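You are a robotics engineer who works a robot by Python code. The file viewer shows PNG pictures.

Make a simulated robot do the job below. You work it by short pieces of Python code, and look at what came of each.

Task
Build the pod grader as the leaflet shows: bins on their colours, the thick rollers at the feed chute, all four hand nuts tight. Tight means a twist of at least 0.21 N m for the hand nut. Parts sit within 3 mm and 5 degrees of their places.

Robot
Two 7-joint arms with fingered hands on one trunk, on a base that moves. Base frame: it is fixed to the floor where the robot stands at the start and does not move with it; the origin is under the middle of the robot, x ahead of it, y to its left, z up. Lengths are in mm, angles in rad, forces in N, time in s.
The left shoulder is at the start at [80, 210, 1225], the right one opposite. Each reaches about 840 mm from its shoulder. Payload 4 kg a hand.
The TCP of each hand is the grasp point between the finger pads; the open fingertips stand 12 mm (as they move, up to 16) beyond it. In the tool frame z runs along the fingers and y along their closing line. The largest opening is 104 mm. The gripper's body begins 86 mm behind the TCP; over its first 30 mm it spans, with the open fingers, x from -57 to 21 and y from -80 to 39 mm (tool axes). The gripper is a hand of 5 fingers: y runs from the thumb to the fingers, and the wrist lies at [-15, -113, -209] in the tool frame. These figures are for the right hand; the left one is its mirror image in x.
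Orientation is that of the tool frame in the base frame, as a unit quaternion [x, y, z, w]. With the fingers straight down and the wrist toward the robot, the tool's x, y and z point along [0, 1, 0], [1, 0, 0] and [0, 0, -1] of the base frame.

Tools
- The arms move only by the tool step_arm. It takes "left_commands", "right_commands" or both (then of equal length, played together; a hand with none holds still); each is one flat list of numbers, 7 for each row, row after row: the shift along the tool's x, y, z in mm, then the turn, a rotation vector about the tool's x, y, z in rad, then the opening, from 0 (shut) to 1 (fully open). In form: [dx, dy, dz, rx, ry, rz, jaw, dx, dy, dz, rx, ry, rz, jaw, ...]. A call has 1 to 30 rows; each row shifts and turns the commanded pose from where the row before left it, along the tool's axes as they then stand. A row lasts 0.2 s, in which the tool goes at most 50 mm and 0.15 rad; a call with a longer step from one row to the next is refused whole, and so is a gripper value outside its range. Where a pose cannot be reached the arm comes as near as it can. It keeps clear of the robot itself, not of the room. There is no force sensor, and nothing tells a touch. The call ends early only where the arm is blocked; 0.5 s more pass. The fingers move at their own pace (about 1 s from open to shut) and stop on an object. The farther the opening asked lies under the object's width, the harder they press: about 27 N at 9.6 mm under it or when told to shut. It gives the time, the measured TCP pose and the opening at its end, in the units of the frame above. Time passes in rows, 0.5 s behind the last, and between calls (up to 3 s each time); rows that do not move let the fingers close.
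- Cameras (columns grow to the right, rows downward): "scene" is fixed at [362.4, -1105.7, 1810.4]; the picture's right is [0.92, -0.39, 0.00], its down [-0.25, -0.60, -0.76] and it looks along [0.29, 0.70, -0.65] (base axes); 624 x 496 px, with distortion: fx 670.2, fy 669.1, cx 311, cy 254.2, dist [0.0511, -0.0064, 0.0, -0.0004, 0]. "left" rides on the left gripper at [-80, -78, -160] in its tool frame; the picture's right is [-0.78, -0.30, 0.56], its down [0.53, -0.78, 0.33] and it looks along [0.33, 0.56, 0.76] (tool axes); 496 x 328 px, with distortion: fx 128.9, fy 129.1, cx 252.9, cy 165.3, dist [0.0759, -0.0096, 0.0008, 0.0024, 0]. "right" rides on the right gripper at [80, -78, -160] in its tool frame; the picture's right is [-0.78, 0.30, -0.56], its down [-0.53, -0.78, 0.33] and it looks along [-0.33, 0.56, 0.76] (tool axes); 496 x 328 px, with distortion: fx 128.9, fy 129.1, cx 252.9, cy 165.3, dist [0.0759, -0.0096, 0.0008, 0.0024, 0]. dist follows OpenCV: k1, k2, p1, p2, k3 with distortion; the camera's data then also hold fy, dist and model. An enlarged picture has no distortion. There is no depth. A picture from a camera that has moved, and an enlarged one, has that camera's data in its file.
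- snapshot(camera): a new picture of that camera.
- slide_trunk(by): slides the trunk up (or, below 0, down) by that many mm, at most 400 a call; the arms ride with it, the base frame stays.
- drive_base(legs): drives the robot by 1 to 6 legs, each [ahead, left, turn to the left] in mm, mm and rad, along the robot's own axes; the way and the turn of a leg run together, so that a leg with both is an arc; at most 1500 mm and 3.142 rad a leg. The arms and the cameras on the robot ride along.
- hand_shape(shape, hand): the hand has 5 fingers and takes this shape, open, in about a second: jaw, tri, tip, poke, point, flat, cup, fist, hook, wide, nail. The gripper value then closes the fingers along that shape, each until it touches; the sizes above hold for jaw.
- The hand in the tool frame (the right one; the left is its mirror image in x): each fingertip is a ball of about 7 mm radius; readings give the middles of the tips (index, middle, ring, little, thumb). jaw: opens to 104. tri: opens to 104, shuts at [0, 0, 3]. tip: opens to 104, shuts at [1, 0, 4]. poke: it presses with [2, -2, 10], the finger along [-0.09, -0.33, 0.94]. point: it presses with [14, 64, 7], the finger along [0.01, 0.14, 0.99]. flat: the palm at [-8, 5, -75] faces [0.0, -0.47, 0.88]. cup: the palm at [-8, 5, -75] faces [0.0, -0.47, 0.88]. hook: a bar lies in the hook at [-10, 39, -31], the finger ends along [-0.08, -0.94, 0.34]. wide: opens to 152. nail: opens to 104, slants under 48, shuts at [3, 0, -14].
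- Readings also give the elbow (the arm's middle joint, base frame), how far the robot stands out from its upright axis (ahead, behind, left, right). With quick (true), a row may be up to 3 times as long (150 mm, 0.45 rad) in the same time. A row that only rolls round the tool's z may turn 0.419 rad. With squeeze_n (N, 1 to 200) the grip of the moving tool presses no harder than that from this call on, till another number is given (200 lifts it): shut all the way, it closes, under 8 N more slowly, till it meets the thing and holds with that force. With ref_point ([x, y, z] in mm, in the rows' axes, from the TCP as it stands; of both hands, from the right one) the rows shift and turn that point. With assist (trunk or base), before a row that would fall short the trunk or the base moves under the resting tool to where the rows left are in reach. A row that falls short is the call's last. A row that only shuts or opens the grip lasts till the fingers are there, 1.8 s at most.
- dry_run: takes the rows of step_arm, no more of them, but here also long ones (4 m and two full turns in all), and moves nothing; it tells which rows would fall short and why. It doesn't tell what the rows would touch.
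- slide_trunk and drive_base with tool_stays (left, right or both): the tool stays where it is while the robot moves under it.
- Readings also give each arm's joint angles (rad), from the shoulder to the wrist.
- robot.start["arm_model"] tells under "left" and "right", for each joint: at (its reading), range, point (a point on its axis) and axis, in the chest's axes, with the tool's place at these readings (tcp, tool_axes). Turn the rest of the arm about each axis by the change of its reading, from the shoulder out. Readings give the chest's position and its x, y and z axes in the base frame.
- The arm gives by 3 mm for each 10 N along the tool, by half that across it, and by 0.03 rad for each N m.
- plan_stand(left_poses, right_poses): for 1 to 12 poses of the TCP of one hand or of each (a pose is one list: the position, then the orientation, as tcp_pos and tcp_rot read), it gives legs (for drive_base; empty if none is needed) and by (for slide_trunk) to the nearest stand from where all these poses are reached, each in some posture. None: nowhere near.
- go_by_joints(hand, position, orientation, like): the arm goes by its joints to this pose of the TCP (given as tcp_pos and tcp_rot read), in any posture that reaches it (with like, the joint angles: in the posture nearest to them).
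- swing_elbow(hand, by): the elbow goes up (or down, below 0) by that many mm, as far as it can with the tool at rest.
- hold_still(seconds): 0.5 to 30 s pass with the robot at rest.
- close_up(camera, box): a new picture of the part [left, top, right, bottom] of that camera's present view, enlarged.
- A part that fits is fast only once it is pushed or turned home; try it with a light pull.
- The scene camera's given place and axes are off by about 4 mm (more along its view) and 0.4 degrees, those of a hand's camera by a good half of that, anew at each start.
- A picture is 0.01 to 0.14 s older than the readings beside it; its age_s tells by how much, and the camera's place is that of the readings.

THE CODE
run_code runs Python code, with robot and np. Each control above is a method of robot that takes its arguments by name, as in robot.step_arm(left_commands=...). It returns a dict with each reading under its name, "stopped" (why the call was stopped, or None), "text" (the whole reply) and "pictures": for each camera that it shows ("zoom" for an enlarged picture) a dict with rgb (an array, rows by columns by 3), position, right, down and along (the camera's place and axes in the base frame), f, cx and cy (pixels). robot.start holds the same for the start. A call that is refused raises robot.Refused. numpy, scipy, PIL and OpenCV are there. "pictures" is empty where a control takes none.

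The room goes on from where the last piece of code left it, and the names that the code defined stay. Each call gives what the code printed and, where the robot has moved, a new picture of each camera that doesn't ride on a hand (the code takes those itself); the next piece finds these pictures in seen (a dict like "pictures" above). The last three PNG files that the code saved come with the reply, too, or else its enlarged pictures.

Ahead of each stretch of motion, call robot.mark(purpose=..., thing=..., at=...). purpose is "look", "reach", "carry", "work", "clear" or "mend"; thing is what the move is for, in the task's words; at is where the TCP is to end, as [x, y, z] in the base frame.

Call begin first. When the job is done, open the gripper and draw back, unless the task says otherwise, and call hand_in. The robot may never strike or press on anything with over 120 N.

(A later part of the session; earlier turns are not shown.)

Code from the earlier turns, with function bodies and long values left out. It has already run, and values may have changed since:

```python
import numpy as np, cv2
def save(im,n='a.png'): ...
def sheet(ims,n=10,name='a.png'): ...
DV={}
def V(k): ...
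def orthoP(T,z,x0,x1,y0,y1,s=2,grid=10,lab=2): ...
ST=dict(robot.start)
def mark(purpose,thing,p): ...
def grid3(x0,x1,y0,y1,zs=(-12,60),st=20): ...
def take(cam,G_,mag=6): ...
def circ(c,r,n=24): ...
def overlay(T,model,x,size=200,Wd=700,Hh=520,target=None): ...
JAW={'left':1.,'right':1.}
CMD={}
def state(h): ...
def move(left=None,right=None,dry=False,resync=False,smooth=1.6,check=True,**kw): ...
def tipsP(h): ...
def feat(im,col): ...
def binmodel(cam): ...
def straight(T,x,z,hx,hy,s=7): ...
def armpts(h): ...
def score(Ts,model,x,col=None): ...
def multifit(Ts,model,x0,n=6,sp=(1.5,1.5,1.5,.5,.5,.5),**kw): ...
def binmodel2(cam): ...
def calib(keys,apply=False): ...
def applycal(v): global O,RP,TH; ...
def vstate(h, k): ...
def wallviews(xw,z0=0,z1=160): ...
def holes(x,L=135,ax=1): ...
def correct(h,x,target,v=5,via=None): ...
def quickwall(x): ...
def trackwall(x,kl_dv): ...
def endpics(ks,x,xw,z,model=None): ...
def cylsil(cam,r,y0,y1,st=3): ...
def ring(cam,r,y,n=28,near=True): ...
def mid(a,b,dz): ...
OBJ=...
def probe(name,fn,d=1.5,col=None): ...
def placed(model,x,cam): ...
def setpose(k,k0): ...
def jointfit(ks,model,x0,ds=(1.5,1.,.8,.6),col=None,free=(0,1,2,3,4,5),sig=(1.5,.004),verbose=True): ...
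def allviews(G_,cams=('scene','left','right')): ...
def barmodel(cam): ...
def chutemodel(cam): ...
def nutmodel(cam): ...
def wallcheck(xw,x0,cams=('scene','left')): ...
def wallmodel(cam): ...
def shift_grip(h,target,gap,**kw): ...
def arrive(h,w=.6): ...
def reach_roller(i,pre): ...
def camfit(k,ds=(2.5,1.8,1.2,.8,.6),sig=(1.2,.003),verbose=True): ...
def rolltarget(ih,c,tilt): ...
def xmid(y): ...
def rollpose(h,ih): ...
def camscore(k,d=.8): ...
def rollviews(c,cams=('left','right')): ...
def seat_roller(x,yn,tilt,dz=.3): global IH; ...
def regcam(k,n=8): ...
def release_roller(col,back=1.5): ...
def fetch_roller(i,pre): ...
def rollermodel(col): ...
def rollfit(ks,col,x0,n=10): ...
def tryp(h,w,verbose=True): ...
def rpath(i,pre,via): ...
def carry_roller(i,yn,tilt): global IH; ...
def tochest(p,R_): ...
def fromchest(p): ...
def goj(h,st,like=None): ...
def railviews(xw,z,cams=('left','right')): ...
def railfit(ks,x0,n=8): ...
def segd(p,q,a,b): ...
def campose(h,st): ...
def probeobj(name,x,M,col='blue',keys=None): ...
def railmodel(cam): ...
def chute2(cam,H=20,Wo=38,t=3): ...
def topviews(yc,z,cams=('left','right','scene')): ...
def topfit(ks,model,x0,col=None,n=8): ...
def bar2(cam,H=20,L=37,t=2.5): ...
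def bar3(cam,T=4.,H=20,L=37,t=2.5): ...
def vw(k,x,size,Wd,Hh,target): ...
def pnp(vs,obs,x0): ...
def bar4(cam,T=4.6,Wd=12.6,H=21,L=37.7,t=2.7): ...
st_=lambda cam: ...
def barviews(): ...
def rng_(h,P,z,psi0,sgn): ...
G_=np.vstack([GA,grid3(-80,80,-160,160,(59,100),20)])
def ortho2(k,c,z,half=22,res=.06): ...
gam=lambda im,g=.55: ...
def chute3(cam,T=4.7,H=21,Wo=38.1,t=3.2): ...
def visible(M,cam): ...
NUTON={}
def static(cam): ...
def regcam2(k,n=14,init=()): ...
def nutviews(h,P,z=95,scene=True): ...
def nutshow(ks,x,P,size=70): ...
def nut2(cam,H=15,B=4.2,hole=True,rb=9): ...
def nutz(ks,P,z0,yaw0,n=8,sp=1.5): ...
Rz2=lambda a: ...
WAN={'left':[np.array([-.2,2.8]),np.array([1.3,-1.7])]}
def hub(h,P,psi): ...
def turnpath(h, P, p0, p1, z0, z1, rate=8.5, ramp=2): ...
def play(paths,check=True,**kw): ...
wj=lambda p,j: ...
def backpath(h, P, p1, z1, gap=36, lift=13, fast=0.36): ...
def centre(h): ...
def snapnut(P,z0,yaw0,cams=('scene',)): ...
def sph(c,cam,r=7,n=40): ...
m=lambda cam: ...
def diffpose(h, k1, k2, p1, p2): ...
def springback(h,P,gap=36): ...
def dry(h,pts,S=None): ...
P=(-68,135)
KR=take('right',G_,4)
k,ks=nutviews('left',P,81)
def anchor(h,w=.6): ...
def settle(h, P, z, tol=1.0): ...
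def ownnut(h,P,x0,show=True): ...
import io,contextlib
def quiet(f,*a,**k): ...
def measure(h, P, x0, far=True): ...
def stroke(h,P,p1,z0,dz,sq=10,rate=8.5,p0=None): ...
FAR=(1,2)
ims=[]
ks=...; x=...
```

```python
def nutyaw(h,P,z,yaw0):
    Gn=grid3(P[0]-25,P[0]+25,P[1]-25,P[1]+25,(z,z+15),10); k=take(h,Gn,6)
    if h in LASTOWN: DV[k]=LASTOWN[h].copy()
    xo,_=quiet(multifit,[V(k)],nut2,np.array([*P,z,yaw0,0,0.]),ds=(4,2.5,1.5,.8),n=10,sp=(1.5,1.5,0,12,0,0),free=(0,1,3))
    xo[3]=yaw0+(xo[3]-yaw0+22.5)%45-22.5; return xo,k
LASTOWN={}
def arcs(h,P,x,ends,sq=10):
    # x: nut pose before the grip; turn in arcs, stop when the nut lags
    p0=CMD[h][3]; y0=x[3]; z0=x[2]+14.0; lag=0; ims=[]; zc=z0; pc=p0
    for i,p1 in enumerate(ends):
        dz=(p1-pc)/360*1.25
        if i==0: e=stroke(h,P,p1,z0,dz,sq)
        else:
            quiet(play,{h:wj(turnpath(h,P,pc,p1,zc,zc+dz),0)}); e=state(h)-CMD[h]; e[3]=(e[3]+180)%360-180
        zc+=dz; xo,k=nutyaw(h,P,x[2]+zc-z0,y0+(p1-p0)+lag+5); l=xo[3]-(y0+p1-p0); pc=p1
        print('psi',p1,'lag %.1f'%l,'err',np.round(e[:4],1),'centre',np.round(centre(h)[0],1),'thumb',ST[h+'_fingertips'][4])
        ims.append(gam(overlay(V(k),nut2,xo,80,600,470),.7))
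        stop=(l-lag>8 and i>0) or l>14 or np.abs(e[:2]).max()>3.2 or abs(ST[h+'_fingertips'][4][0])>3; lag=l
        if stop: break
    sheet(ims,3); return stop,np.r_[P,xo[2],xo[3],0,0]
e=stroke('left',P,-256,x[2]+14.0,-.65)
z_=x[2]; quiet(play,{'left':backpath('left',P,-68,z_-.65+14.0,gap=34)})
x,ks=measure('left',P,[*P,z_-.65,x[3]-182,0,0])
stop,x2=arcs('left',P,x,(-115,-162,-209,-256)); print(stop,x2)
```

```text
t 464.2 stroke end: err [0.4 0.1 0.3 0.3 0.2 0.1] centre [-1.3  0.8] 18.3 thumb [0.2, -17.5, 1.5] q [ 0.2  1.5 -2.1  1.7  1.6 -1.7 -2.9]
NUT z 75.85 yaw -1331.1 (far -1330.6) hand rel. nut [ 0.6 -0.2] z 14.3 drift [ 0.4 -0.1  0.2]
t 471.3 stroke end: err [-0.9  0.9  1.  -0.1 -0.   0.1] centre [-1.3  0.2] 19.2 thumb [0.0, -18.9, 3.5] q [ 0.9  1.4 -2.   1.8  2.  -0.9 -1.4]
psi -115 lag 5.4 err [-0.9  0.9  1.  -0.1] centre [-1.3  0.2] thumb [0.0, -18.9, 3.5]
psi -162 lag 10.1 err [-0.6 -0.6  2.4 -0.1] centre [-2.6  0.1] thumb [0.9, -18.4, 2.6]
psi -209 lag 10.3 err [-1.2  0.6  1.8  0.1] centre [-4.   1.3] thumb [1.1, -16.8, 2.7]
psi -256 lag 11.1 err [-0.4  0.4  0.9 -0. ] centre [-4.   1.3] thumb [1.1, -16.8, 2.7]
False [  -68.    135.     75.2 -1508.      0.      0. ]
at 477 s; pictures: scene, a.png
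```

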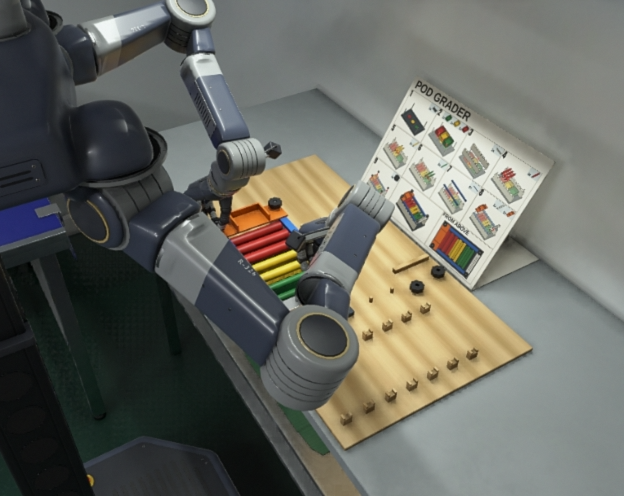

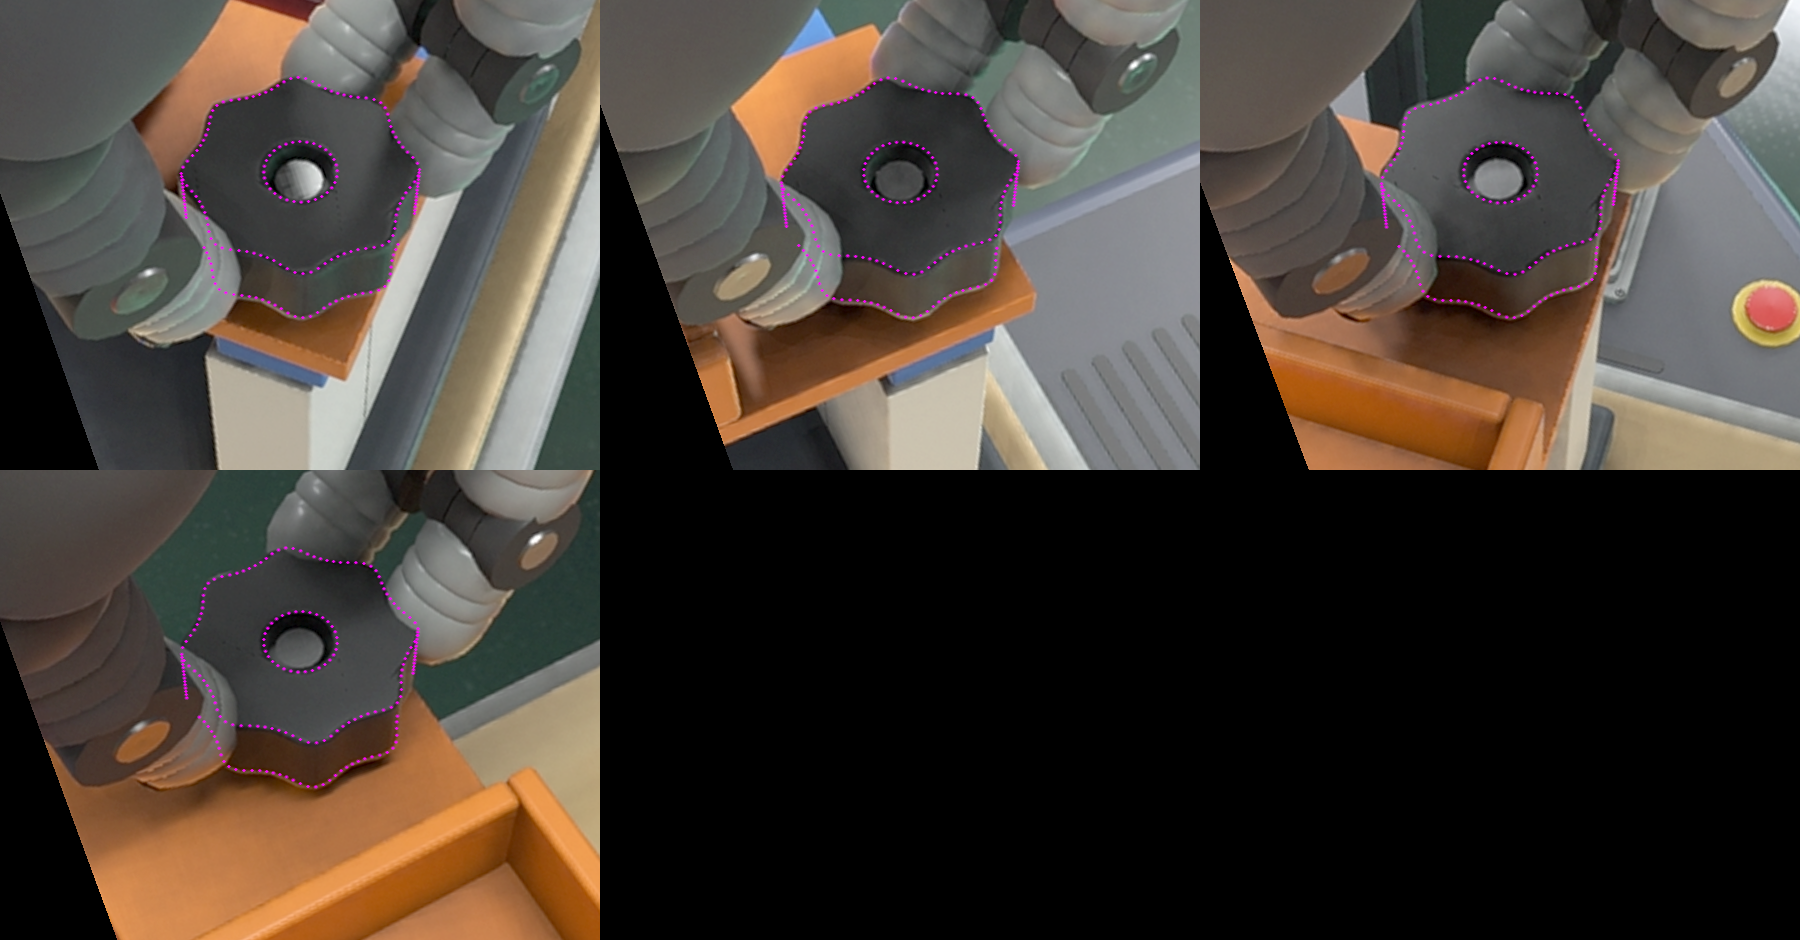

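```python
def arcs(h,P,x,ends,sq=22,dzg=13.2):
    p0=CMD[h][3]; y0=x[3]; z0=x[2]+dzg; lag=0; ims=[]; zc=z0; pc=p0
    for i,p1 in enumerate(ends):
        dz=(p1-pc)/360*1.25
        if i==0: e=stroke(h,P,p1,z0,dz,sq)
        else:
            quiet(play,{h:wj(turnpath(h,P,pc,p1,zc,zc+dz),0)}); e=state(h)-CMD[h]; e[3]=(e[3]+180)%360-180
        zc+=dz; xo,k=nutyaw(h,P,x[2]+zc-z0,y0+(p1-p0)+lag+12); l=xo[3]-(y0+p1-p0); pc=p1
        print('psi',p1,'lag %.1f'%l,'err',np.round(e[:4],1),'centre',np.round(centre(h)[0],1),'thumb',ST[h+'_fingertips'][4])
        ims.append(gam(overlay(V(k),nut2,xo,80,600,470),.7))
        stop=(l-lag>7 and i>0) or l>13 or np.abs(e[:2]).max()>3.2 or abs(ST[h+'_fingertips'][4][0])>3; lag=l
        if stop: break
    sheet(ims,3); return stop,np.r_[P,xo[2],xo[3],0,0]
quiet(play,{'left':backpath('left',P,-68,x2[2]+13.2,gap=34,lift=14)})
x,ks=measure('left',P,x2)
stop,x2=arcs('left',P,x,(-96,-124,-152)); print(stop,x2)
```

```text
NUT z 75.57 yaw -1508.0 (far -1506.1) hand rel. nut [ 0.7 -0.3] z 14.7 drift [0.8 0.2 1.8]
t 483.2 stroke end: err [ 0.1 -0.4  1.1  0.3 -0.1 -0.1] centre [-1.1  0.2] 18.2 thumb [-0.6, -18.0, 2.4] q [ 1.   1.4 -2.1  1.9  1.9 -0.7 -1.1]
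psi -96 lag 10.1 err [ 0.1 -0.4  1.1  0.3] centre [-1.1  0.2] thumb [-0.6, -18.0, 2.4]
psi -124 lag 13.6 err [ 1.9 -0.4 -0.5  0.4] centre [-2.1  0.3] thumb [-2.0, -17.9, 2.6]
True [  -68.    135.     75.4 -1550.4     0.      0. ]
at 485 s; pictures: scene, a.png
```

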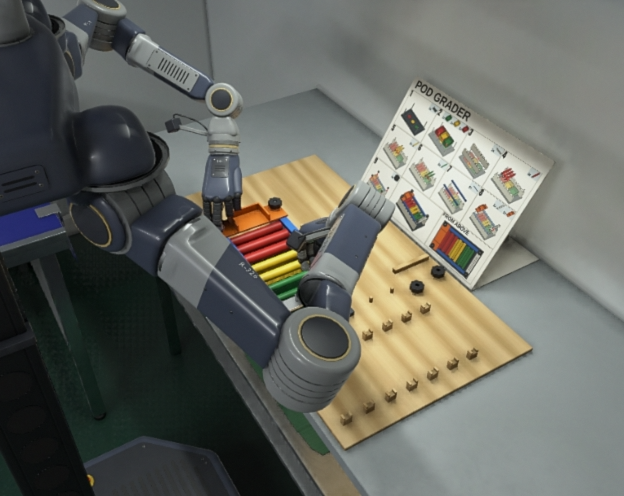

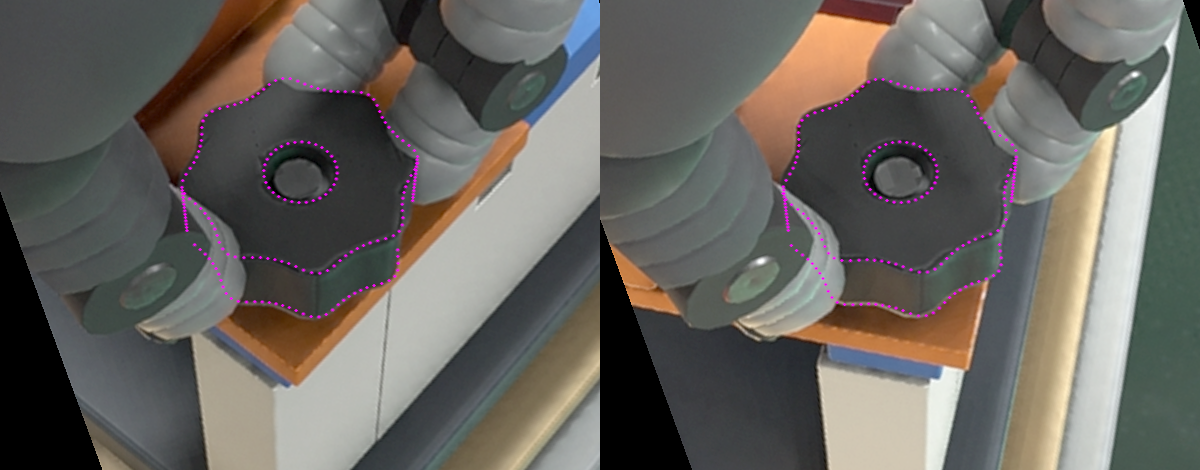

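```python
def more(h,P,x2,d,sq=27):
    s=CMD[h].copy(); quiet(play,{h:wj(turnpath(h,P,s[3],s[3]-d,s[2],s[2],rate=5),0)},squeeze_n=sq); e=state(h)-CMD[h]; e[3]=(e[3]+180)%360-180
    xo,k=nutyaw(h,P,x2[2],x2[3]-d/2); print('hand turned',d,'nut %.1f'%(x2[3]-xo[3]),'err',np.round(e[:4],1),'centre',np.round(centre(h)[0],1),'thumb',ST[h+'_fingertips'][4])
    save(gam(overlay(V(k),nut2,xo,80,800,600),.7)); return np.r_[P,x2[2],xo[3],0,0]
x2=more('left',P,x2,26)
```

```text
hand turned 26 nut 17.7 err [ 0.8 -2.3  0.3  0.9] centre [-3.6  0.2] thumb [-2.0, -18.2, 3.0]
at 486 s; pictures: scene, a.png
```

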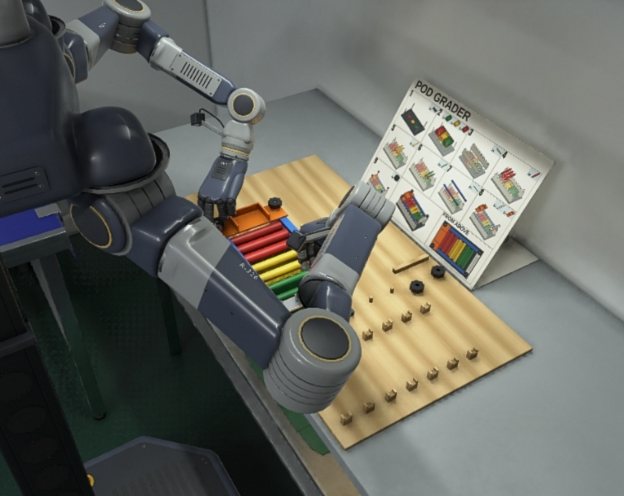

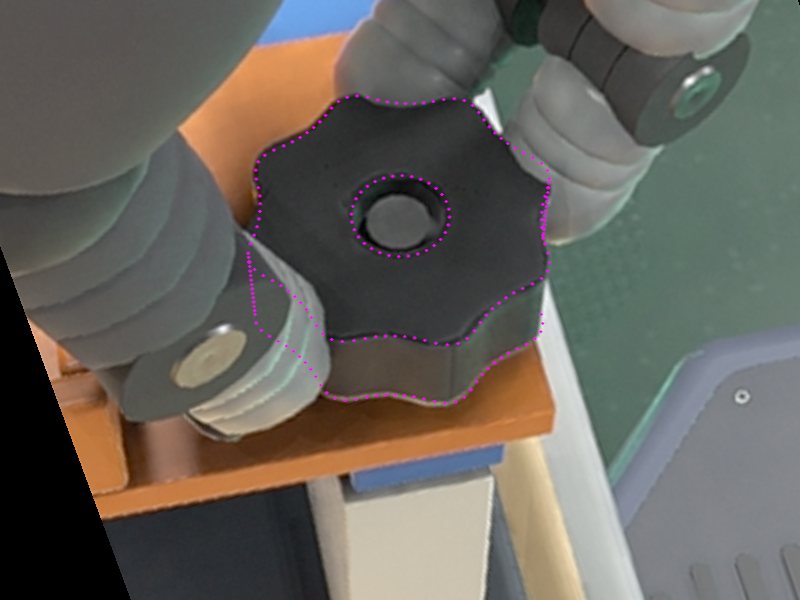

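```python
x2=more('left',P,x2,16)
k1,k2=springback('left',P,29)
xl2=multifit([V(k2)],nut2,np.array([*P,75.3,x2[3],0,0]),ds=(1.5,1,.7),n=5,sp=(.5,.5,0,4,0,0),free=(0,1,3))
sheet([gam(overlay(V(k1),nut2,x2,90,900,700),.7),gam(overlay(V(k2),nut2,xl2,90,900,700),.7)],2)
```

```text
hand turned 16 nut 13.2 err [ 0.1 -1.7  0.5  0.8] centre [-4.2  0.4] thumb [-2.0, -17.5, 1.0]
L364 scores [617, 616, 615, 609, 592, 405] dv [2.2, -0.1, -0.7, 2.9, -5.5, 4.1]
left at [-66.98, 131.28, 89.94, -165.71, -0.35, -0.1] gap 28.3 elbow [-85.7 396.6 410.6] q [0.585, 1.412, -1.96, 1.555, 2.019, -1.428, -2.028]
   err [-1.05, -0.39, 1.36, 0.29, -0.35, -0.1]
   tips [[-9.0, 21.8, 3.4], [9.0, 21.3, 4.5], [24.7, -6.7, -58.0], [37.1, -7.8, -63.8], [-0.8, -21.8, 3.0]]
match 732/914 shift [-1.32, 2.96, 2.17] turn mrad [7.99, -6.15, -11.24]
reading change [-1.13, 1.28, 0.9, -0.51, -0.29, -0.19]
force on hand N [  8.8 -19.7  -7.2] twist about TCP 0.37, about the post 0.37 N m
  128 [-67.22, 135.25, 75.3, -1584.53, 0.0, 0.0]
  127 [-67.21, 135.24, 75.3, -1584.91, 0.0, 0.0]
  127 [-67.18, 135.22, 75.3, -1584.95, 0.0, 0.0]
at 489 s; pictures: scene, a.png
```

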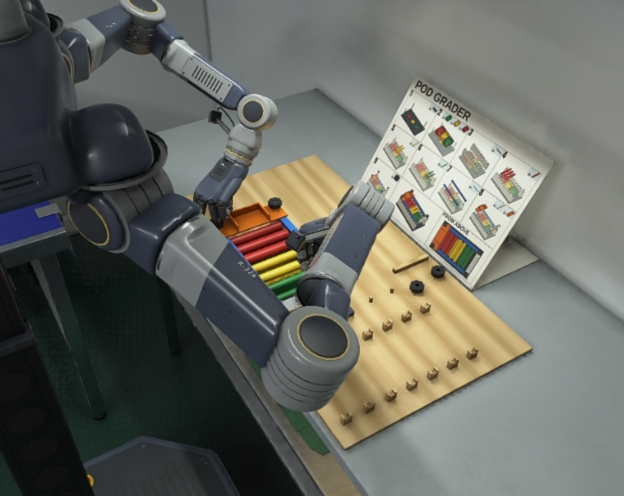

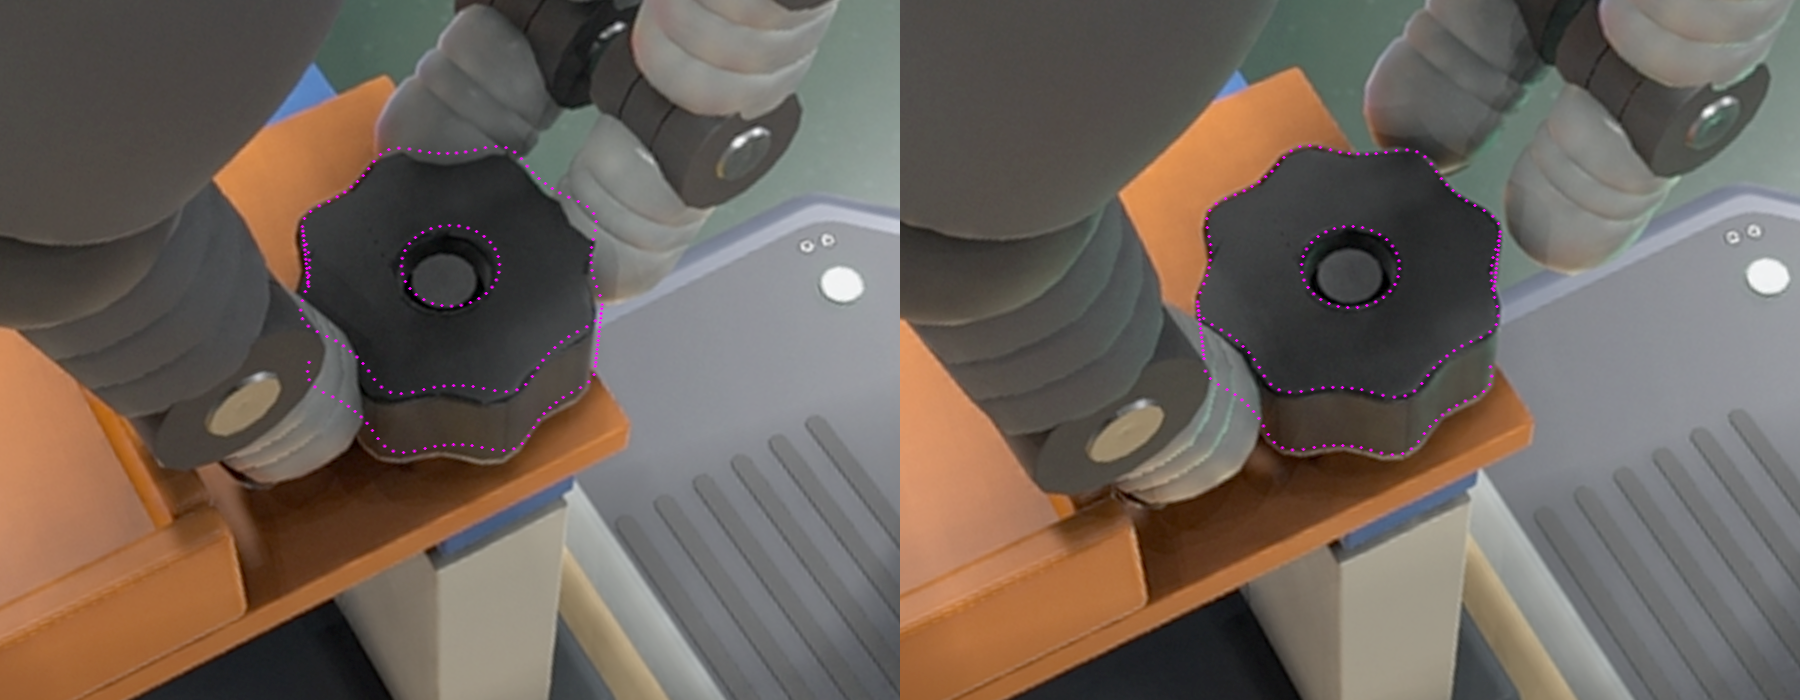

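```python
x2[3]=xl2[3]
quiet(play,{'left':backpath('left',P,-77,88.0,gap=33,lift=14)})
x,ks=measure('left',P,x2)
e=stroke('left',P,-107,88.0,0,27,rate=5)
xo,k=nutyaw('left',P,75.3,x[3]-15); print('nut turned',x[3]-xo[3]); x2=np.r_[P,75.3,xo[3],0,0]; save(gam(overlay(V(k),nut2,xo,80,800,600),.7))
```

```text
NUT z 75.46 yaw -1582.0 (far -1580.7) hand rel. nut [ 2.1 -0.5] z 11.8 drift [ 1.7 -0.2 -0.8]
t 495.0 stroke end: err [-0.4  0.4  0.7  1.   0.2  0.1] centre [-2.   0.7] 18.3 thumb [-7.5, -16.8, 3.7] q [ 1.   1.4 -2.1  1.8  2.  -0.8 -1.3]
nut turned 21.604690622713633
at 495 s; pictures: scene, a.png
```

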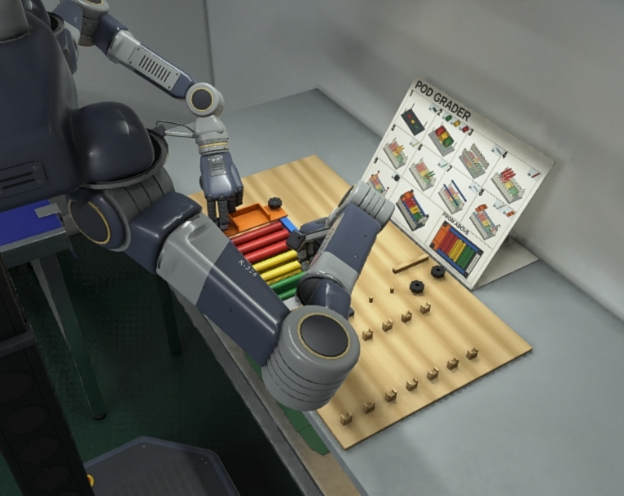

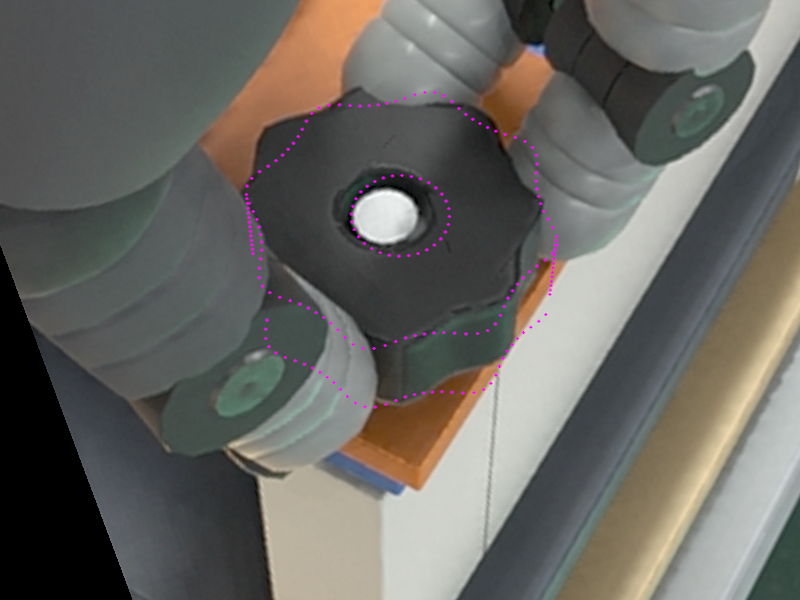

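```python
k1,k2=springback('left',P,34)
xl2=multifit([V(k2)],nut2,np.array([*P,75.3,-1586,0,0]),ds=(2,1.5,1,.7),n=9,sp=(.5,.5,0,10,0,0),free=(0,1,3))
sheet([gam(overlay(V(k1),nut2,xl2,90,900,700),.7),gam(overlay(V(k2),nut2,xl2,90,900,700),.7)],2)
```

```text
L371 scores [767, 766, 766, 766, 727, 629, 539, 498] dv [3.5, -3.9, -0.1, -5.1, -4.3, -2.1]
left at [-66.97, 133.4, 88.74, -106.67, 0.11, 0.12] gap 35.2 elbow [-171.7  471.6  414. ] q [0.984, 1.415, -2.056, 1.82, 1.969, -0.853, -1.316]
   err [-1.38, -0.35, 0.74, 0.33, 0.11, 0.12]
   tips [[-8.9, 23.8, 3.5], [9.2, 23.6, 4.4], [24.8, -7.4, -57.8], [36.3, -8.1, -62.5], [-1.0, -24.5, 3.8]]
match 1011/1299 shift [-1.45, 0.28, -0.08] turn mrad [1.6, 1.38, -16.99]
reading change [-1.02, -0.76, 0.0, -0.69, -0.11, -0.01]
force on hand N [ 9.7 -1.9  0.3] twist about TCP 0.57, about the post 0.58 N m
  133 [-68.11, 135.04, 75.3, -1583.94, 0.0, 0.0]
  131 [-68.07, 135.03, 75.3, -1583.61, 0.0, 0.0]
  123 [-68.03, 135.39, 75.3, -1587.78, 0.0, 0.0]
at 497 s; pictures: scene, a.png
```

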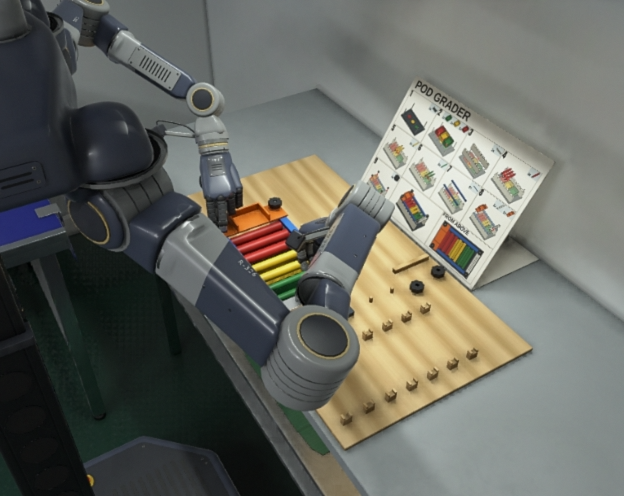

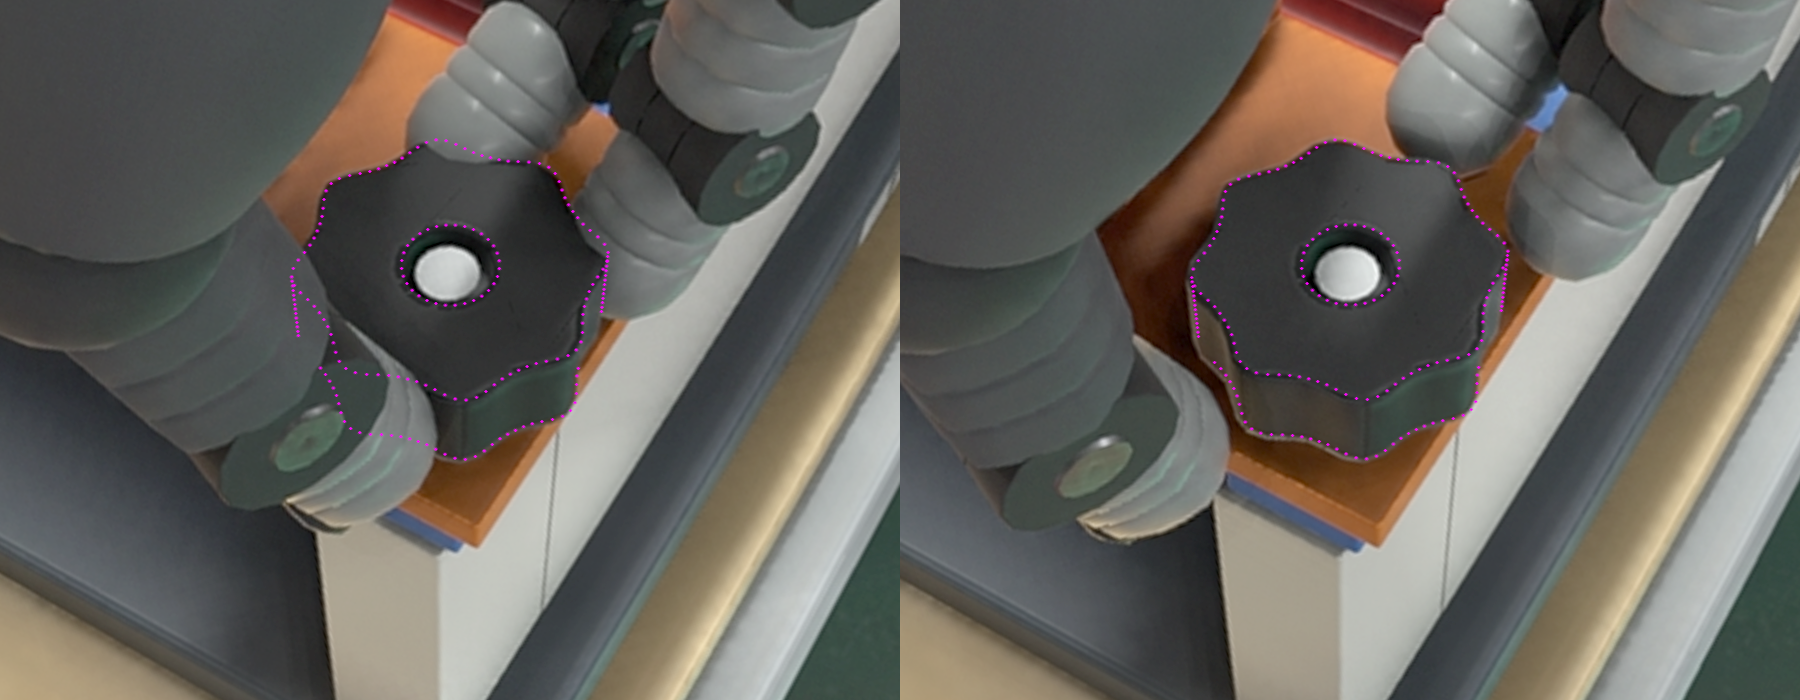

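```python
NUTON['pNL']=1; OBJ['nNL']=[nut2,np.array([-68,135,75.3,-1584,0,0.])]
kk=take('scene',grid3(120,340,-250,-60,(-13,5),20),6)
for n,a in(('n3',12),('n4',0)):
    x0=OBJ[n][1].copy(); x0[3]=a
    xn=multifit([V(kk)],nut2,x0,ds=(1.5,1,.7),n=8,sp=(.5,.5,0,12,0,0),free=(0,1,3)); OBJ[n]=[nut2,xn]
sheet([orthoP(V(kk),1.7,140,350,-250,-70,s=4),gam(overlay(V(kk),nut2,OBJ['n4'][1],170,720,840,target=[270,-150,0]),.8)],2)
pre=[(100,-160,130,60),(233,-157,60,35),(233,-157,1,35),(233,-157,100,35),(68,-135,115,120),(68,-135,92,125)]
d=dry('right',pre+[(68,-135,90,a) for a in np.linspace(125,-112,11)[1:]]+[(68,-135,100,a) for a in np.linspace(-112,125,11)[1:]])
```

```text
140 [233.37, -156.85, -13.29, 12.99, 0.0, 0.0]
  140 [233.36, -156.86, -13.29, 13.31, 0.0, 0.0]
  139 [233.37, -156.86, -13.29, 12.95, 0.0, 0.0]
  136 [299.11, -143.0, -13.3, 13.91, 0.0, 0.0]
  136 [299.1, -143.0, -13.3, 13.99, 0.0, 0.0]
  125 [298.96, -143.17, -13.3, 11.8, 0.0, 0.0]
26 every row is in reach | right fingertips at the last pose, as now bent (base frame): [[752.0, -268.0, 970.0], [765.0, -257.0, 970.0], [800.0, -270.0, 1030.0], [809.0, -263.0, 1036.0], [797.0, -302.0, 971.0]]
at 497 s; pictures: scene, a.png
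```

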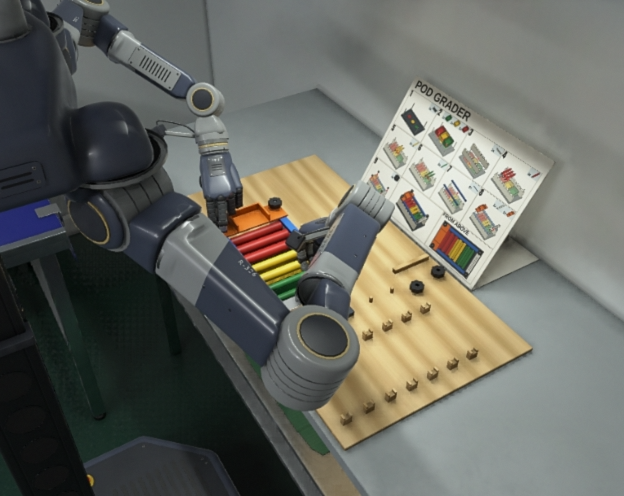

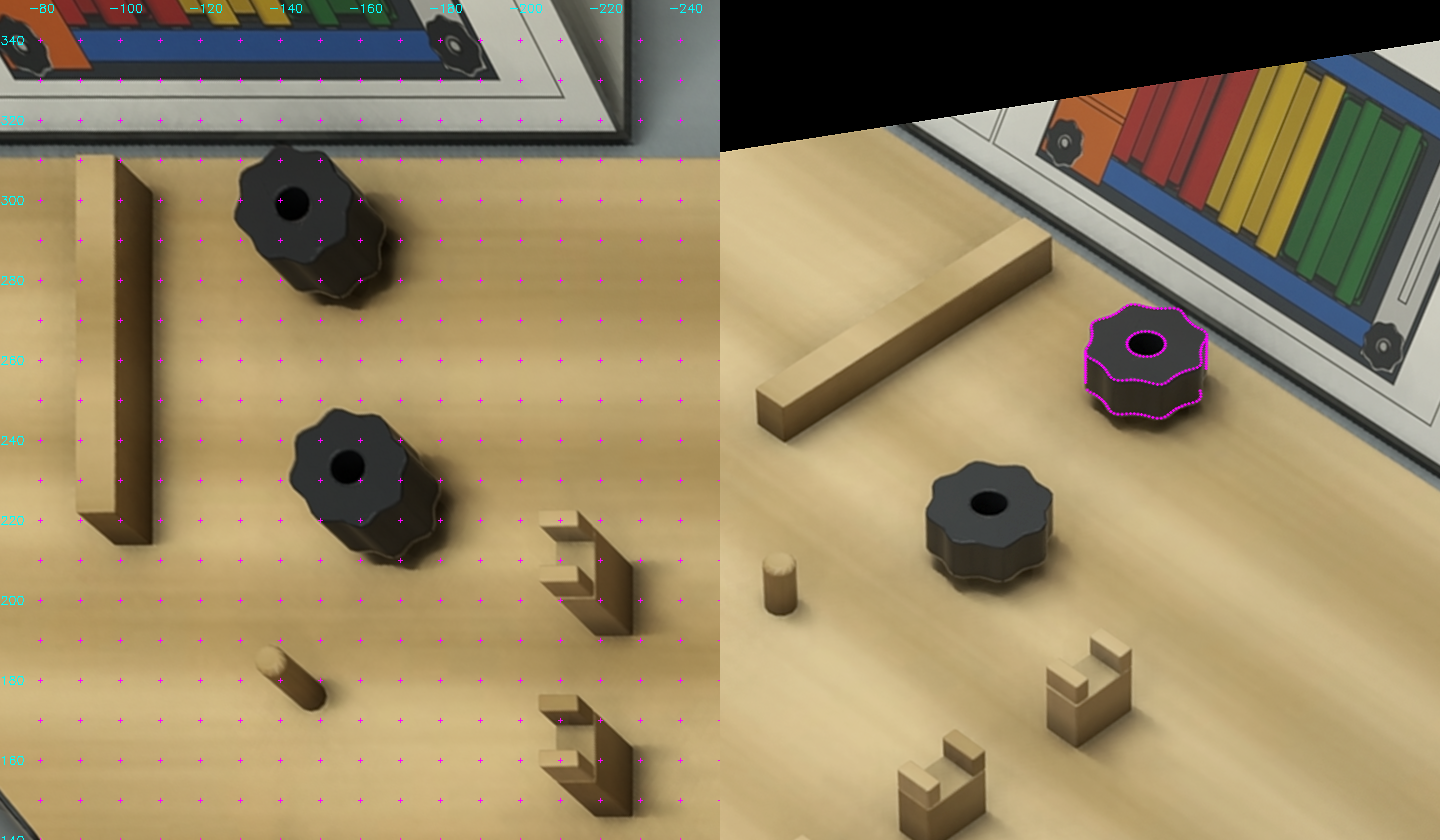

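```python
mark('reach','hand nut',[233,-157,1])
anchor('right',.5); c=CMD['left'].copy(); x=OBJ['n3'][1]
WAN['right']=[np.array([.3,1.2]),np.array([0.,0.])]
t=hub('right',x[:2]-Rz2(35.5)@[1.2,0],35.5)
move(left=[(c[0],c[1],118,c[3],0,0,38,15),(-45,195,135,-55,0,0,38,25,.12)],
     right=[(120,-155,130,55,0,0,42,40,.12),(*t,65,35.5,0,0,42,35),(*t,25,35.5,0,0,42,20),(*t,3.5,35.5,0,0,42,10)],smooth=1.3)
KL=take('left',G_,4); regcam2(KL); PARK=('left',KL)
kk=take('right',grid3(200,320,-190,-110,(-13,15),15),6); DV[kk]=DV[KR].copy()*.5
xo=multifit([V(kk)],nut2,x,ds=(3,2,1,.7),n=6,sp=(1,1,0,2,0,0),free=(0,1,3)); print('true tcp',vstate('right',kk)[:2]+x[:2]-xo[:2],'want',x[:2]-Rz2(35.5)@[1.2,0])
tp=tipsP('right')[[0,1,4]]; print(tp); k7=take('scene',grid3(200,270,-190,-120,(-13,25),15),6)
sheet([gam(overlay(V(q),m,np.zeros(6),110,900,700,target=x[:3]+[0,0,12]),.7) for q in(kk,k7)],2)
```

```text
t 500.9 14 rows
left at [-47.01, 194.76, 136.44, -54.87, -0.04, -0.11] gap 38.2 elbow [-300.8  512.   413.4] q [1.438, 1.422, -1.97, 2.129, 1.408, -0.691, -0.3]
   err [-2.01, -0.24, 1.44, 0.13, -0.04, -0.11]
right at [231.76, -158.97, 1.74, 35.65, -0.17, -0.2] gap 41.5 elbow [-108.2 -364.2  312.8] q [0.572, 1.079, -1.641, 0.89, 1.436, -0.597, -0.367]
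   err [-0.33, -0.23, -1.76, 0.15, -0.17, -0.2]
L374 scores [1286, 1285, 1284, 1284, 843, 507] dv [1.8, -1.1, -0.1, -0.1, -0.5, 0.5]
  150 [233.66, -157.59, -13.29, 12.99, 0.0, 0.0]
  149 [233.69, -157.55, -13.29, 12.88, 0.0, 0.0]
  149 [233.65, -157.63, -13.29, 12.21, 0.0, 0.0]
true tcp [ 233.  -157.4] want [ 232.4 -157.5]
[[ 248.6 -135.8   -2.2]
 [ 258.9 -148.8   -2. ]
 [ 208.1 -175.5   -1.6]]
at 501 s; pictures: scene, a.png
```

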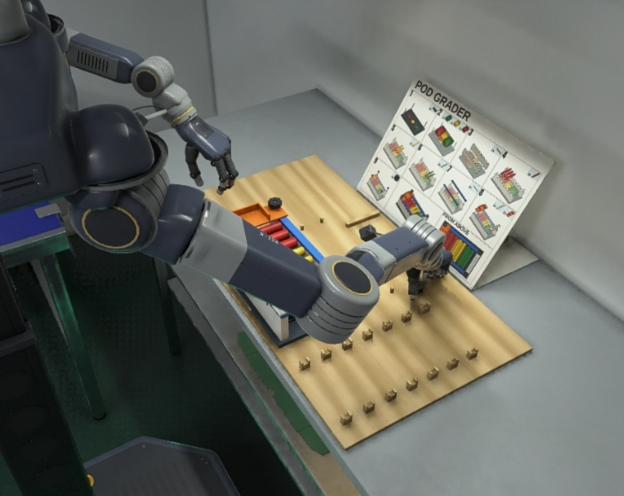

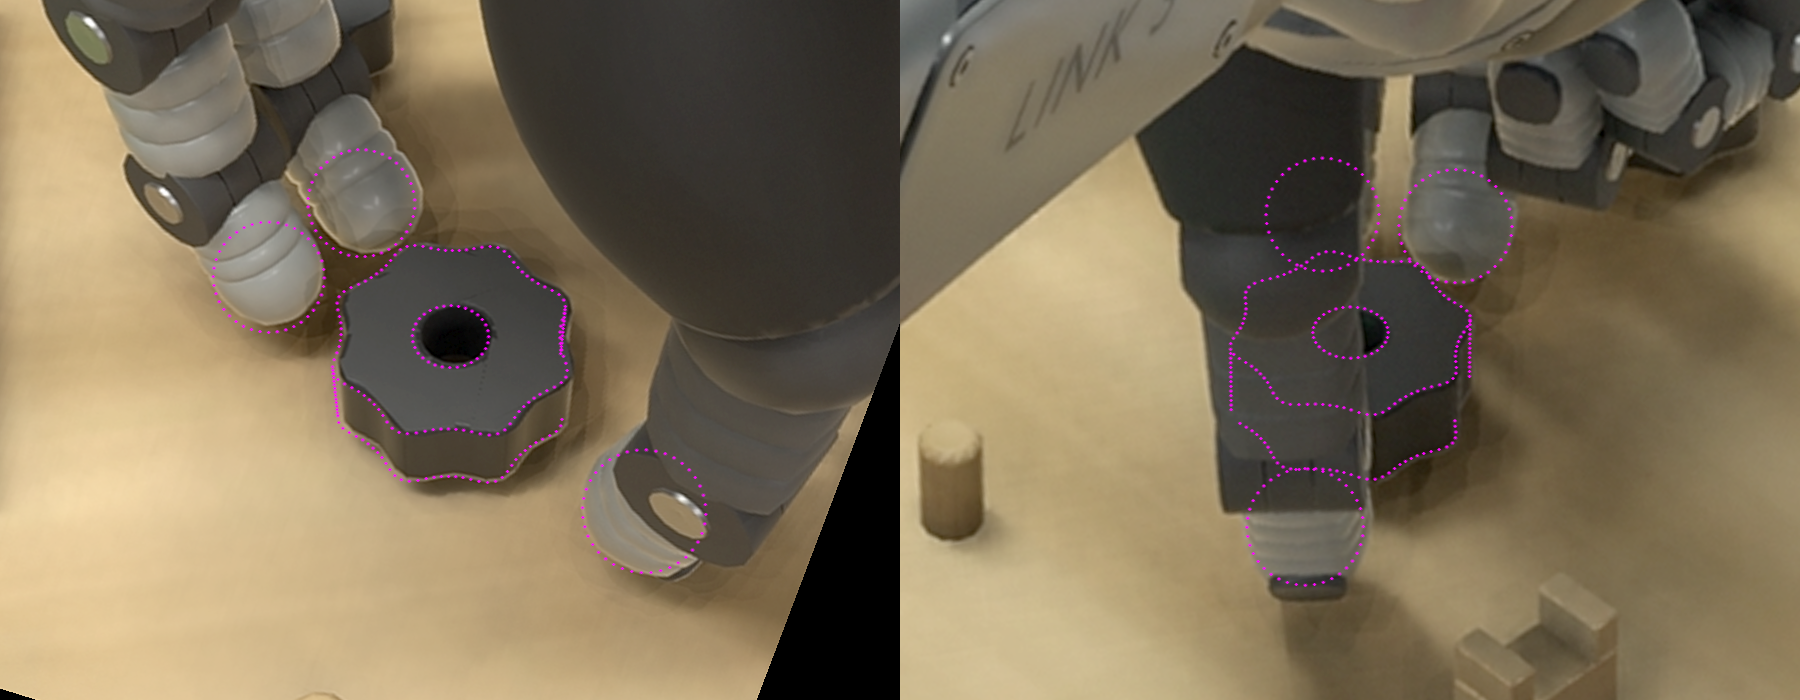

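```python
c=CMD['right'].copy()
shift_grip('right',[c[0],c[1],c[2]-1.0,*c[3:]],0,squeeze_n=10); print(centre('right'))
xn=OBJ.pop('n3')[1]; P=(68,-135)
mark('carry','hand nut',[68,-135,106])
t=hub('right',P,125)
move(right=[(c[0]-2,c[1],40,38,0,0,None,20),(170,-150,115,70,0,0,None,35,.13),(*t,118,118,0,0,None,25,.13),(*t,106.5,125,0,0,None,6,.1)],smooth=1.3)
k,ks=nutviews('right',P,92); print(vstate('right',k),centre('right'))
x=multifit([V(q) for q in ks],nut2,np.array([*P,92,xn[3]+89.5,0,0.]),ds=(3,2,1.2,.8),n=12,sp=(1,1,1,5,2,2)); nutshow(ks,x,P)
```

```text
right at [231.8, -160.09, 1.94, 35.8, -0.29, -0.5] gap 23.8 elbow [-105.3 -365.6  310.5] q [0.574, 1.077, -1.641, 0.89, 1.436, -0.597, -0.368]
   err [-0.29, -1.34, -0.56, 0.3, -0.29, -0.5]
   tips [[7.9, 21.0, 3.4], [-9.1, 17.6, 4.1], [-25.2, -7.3, -57.6], [-36.7, -8.5, -63.7], [-0.1, -18.6, 3.7]]
(array([3. , 1.4]), np.float64(20.221654431988473))
t 506.1 16 rows
right at [68.14, -136.83, 105.64, 125.03, -0.06, 0.15] gap 23.0 elbow [-106.5 -389.   340.9] q [0.637, 1.206, -1.534, 1.145, 1.866, -1.531, -1.709]
   err [0.44, -0.63, -0.86, 0.03, -0.06, 0.15]
R377 scores [802, 799, 792, 791, 754, 727] dv [-1.1, -0.5, 2.5, -3.0, 14.9, 2.3]
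[  68.9 -134.2  104.8  124.5    0.3   -0.5] (array([2.9, 1.1]), np.float64(19.599062766703167))
  141 [65.77, -132.17, 90.33, 96.14, -7.6, 1.69]
  139 [66.2, -132.7, 93.16, 111.68, -11.71, 4.27]
  135 [68.86, -132.06, 93.19, 93.79, -8.73, 6.19]
at 506 s; pictures: scene, a.png
```

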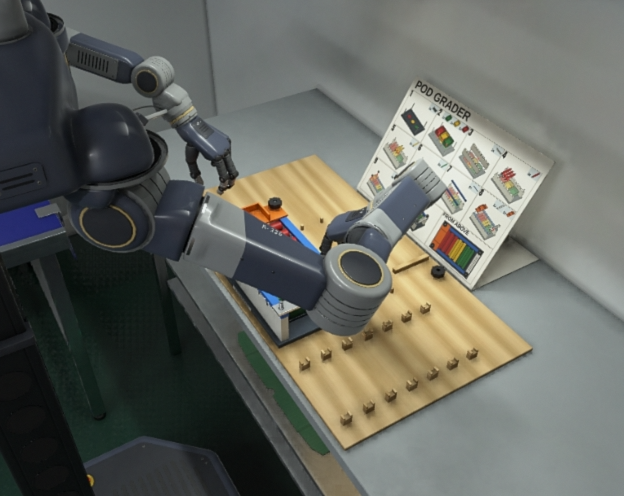

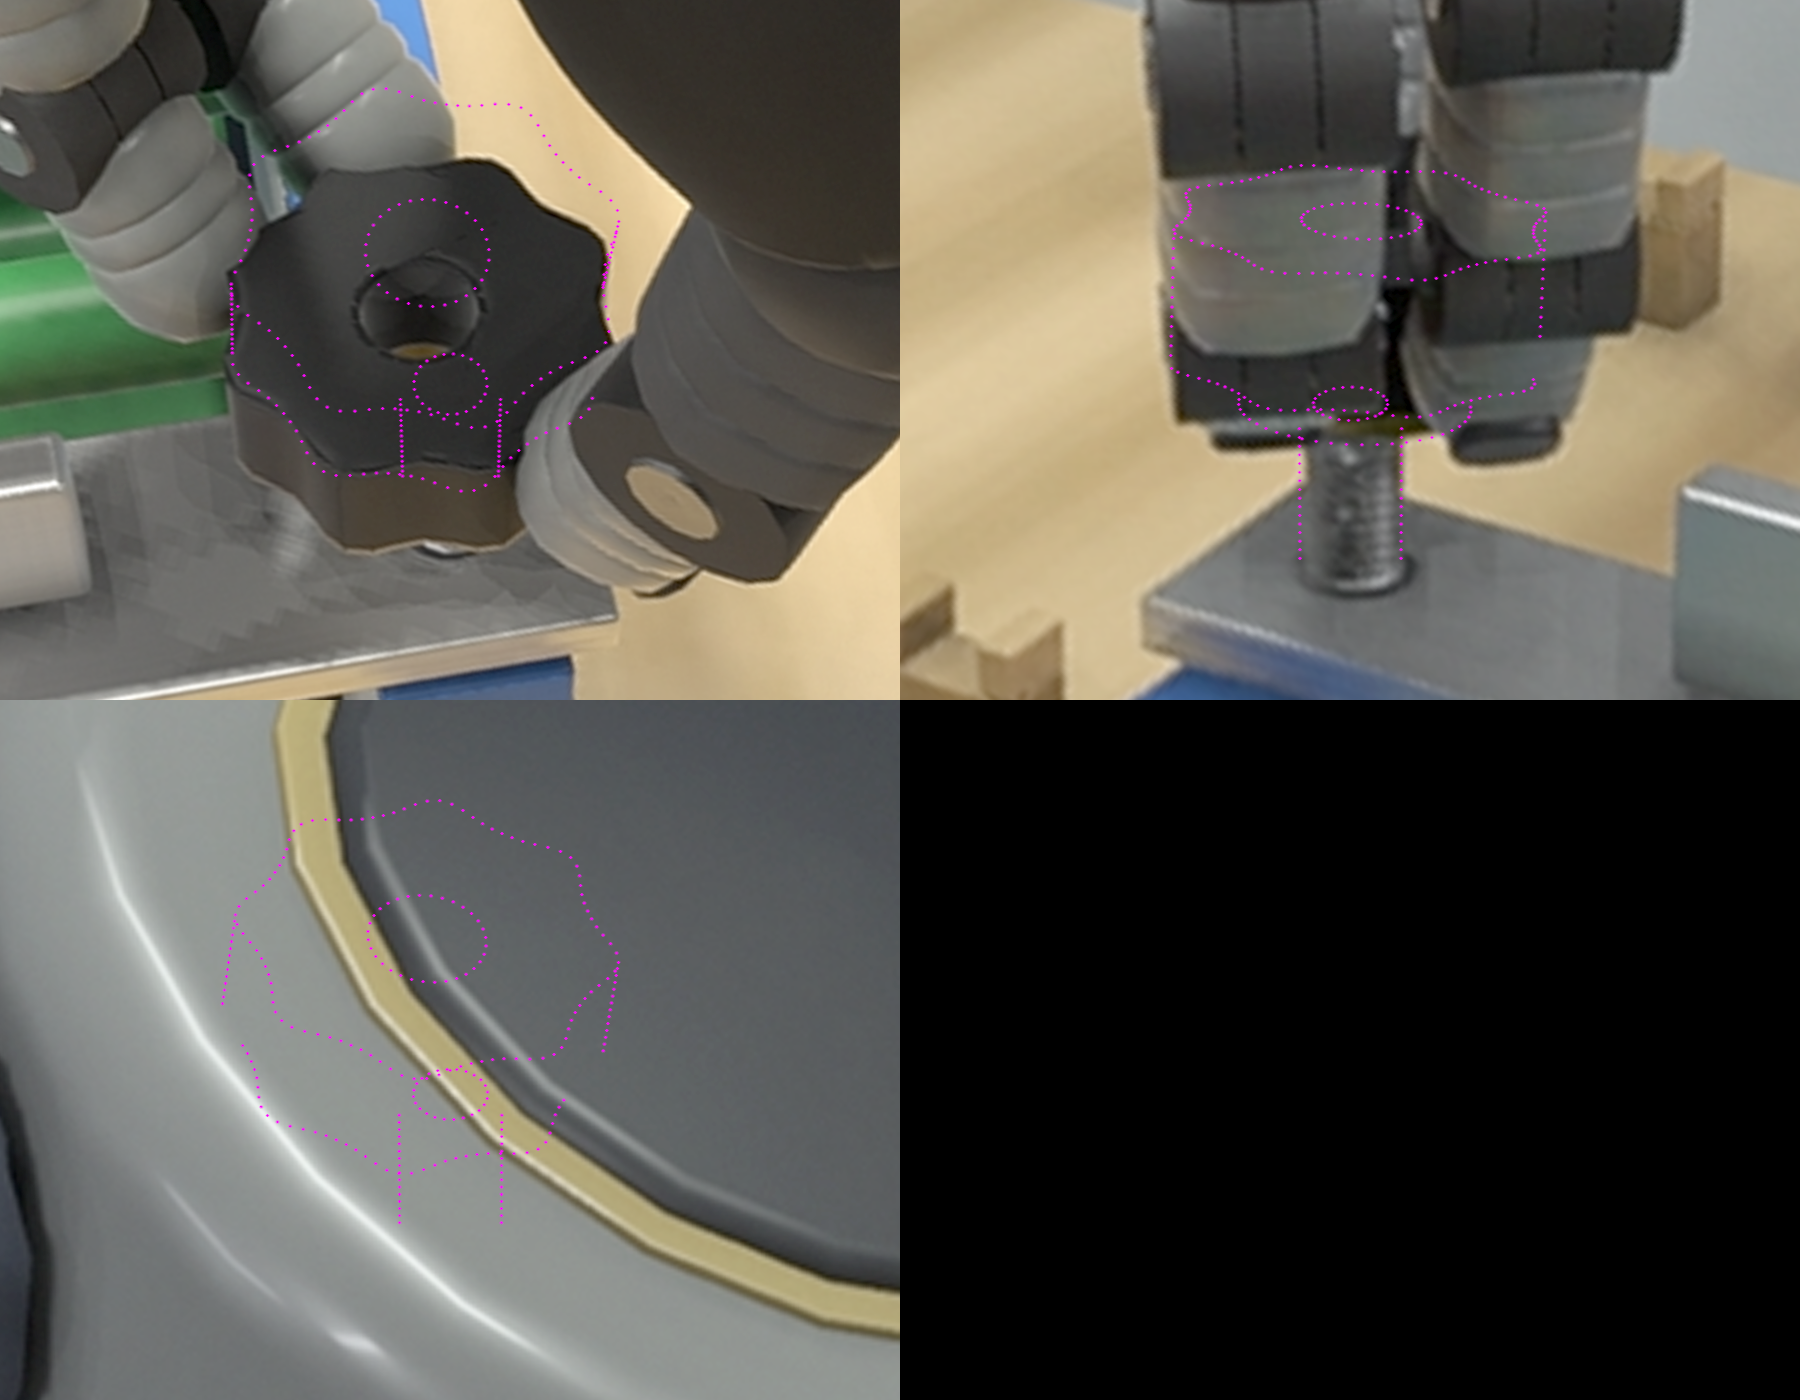

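```python
for z in(90.,91.):
    xo=multifit([V(ks[0])],nut2,np.array([66,-136.5,z,102,0,0.]),ds=(3,2,1.2,.8),n=8,sp=(1,1,0,6,0,0),free=(0,1,3))
xo2=multifit([V(ks[0])],nut2,xo,ds=(1.2,.8),n=8,sp=(.5,.5,1,2,1,1))
x=xo.copy(); tp=tipsP('right')[[0,1,4]]+np.r_[vstate('right',k)[:3]-state('right')[:3]]
mm=lambda cam: np.vstack([m(cam),static(cam),circ([*P,74.5],4,40)])
sheet([gam(overlay(V(q),mm,np.zeros(6),80,900,700,target=[*P,88]),.7) for q in ks[:2]],2)
```

```text
120 [64.83, -138.89, 90.0, 105.05, 0.0, 0.0]
  118 [64.79, -138.89, 90.0, 104.6, 0.0, 0.0]
  117 [64.78, -138.89, 90.0, 104.54, 0.0, 0.0]
  128 [64.8, -139.54, 91.0, 102.66, 0.0, 0.0]
  124 [64.8, -139.55, 91.0, 104.16, 0.0, 0.0]
  124 [64.74, -139.54, 91.0, 104.05, 0.0, 0.0]
  138 [65.1, -139.72, 91.34, 102.95, 0.11, -1.77]
  137 [65.14, -139.72, 91.28, 102.88, 0.28, -1.91]
  137 [65.15, -139.65, 91.22, 102.81, 0.28, -2.0]
at 506 s; pictures: a.png
```

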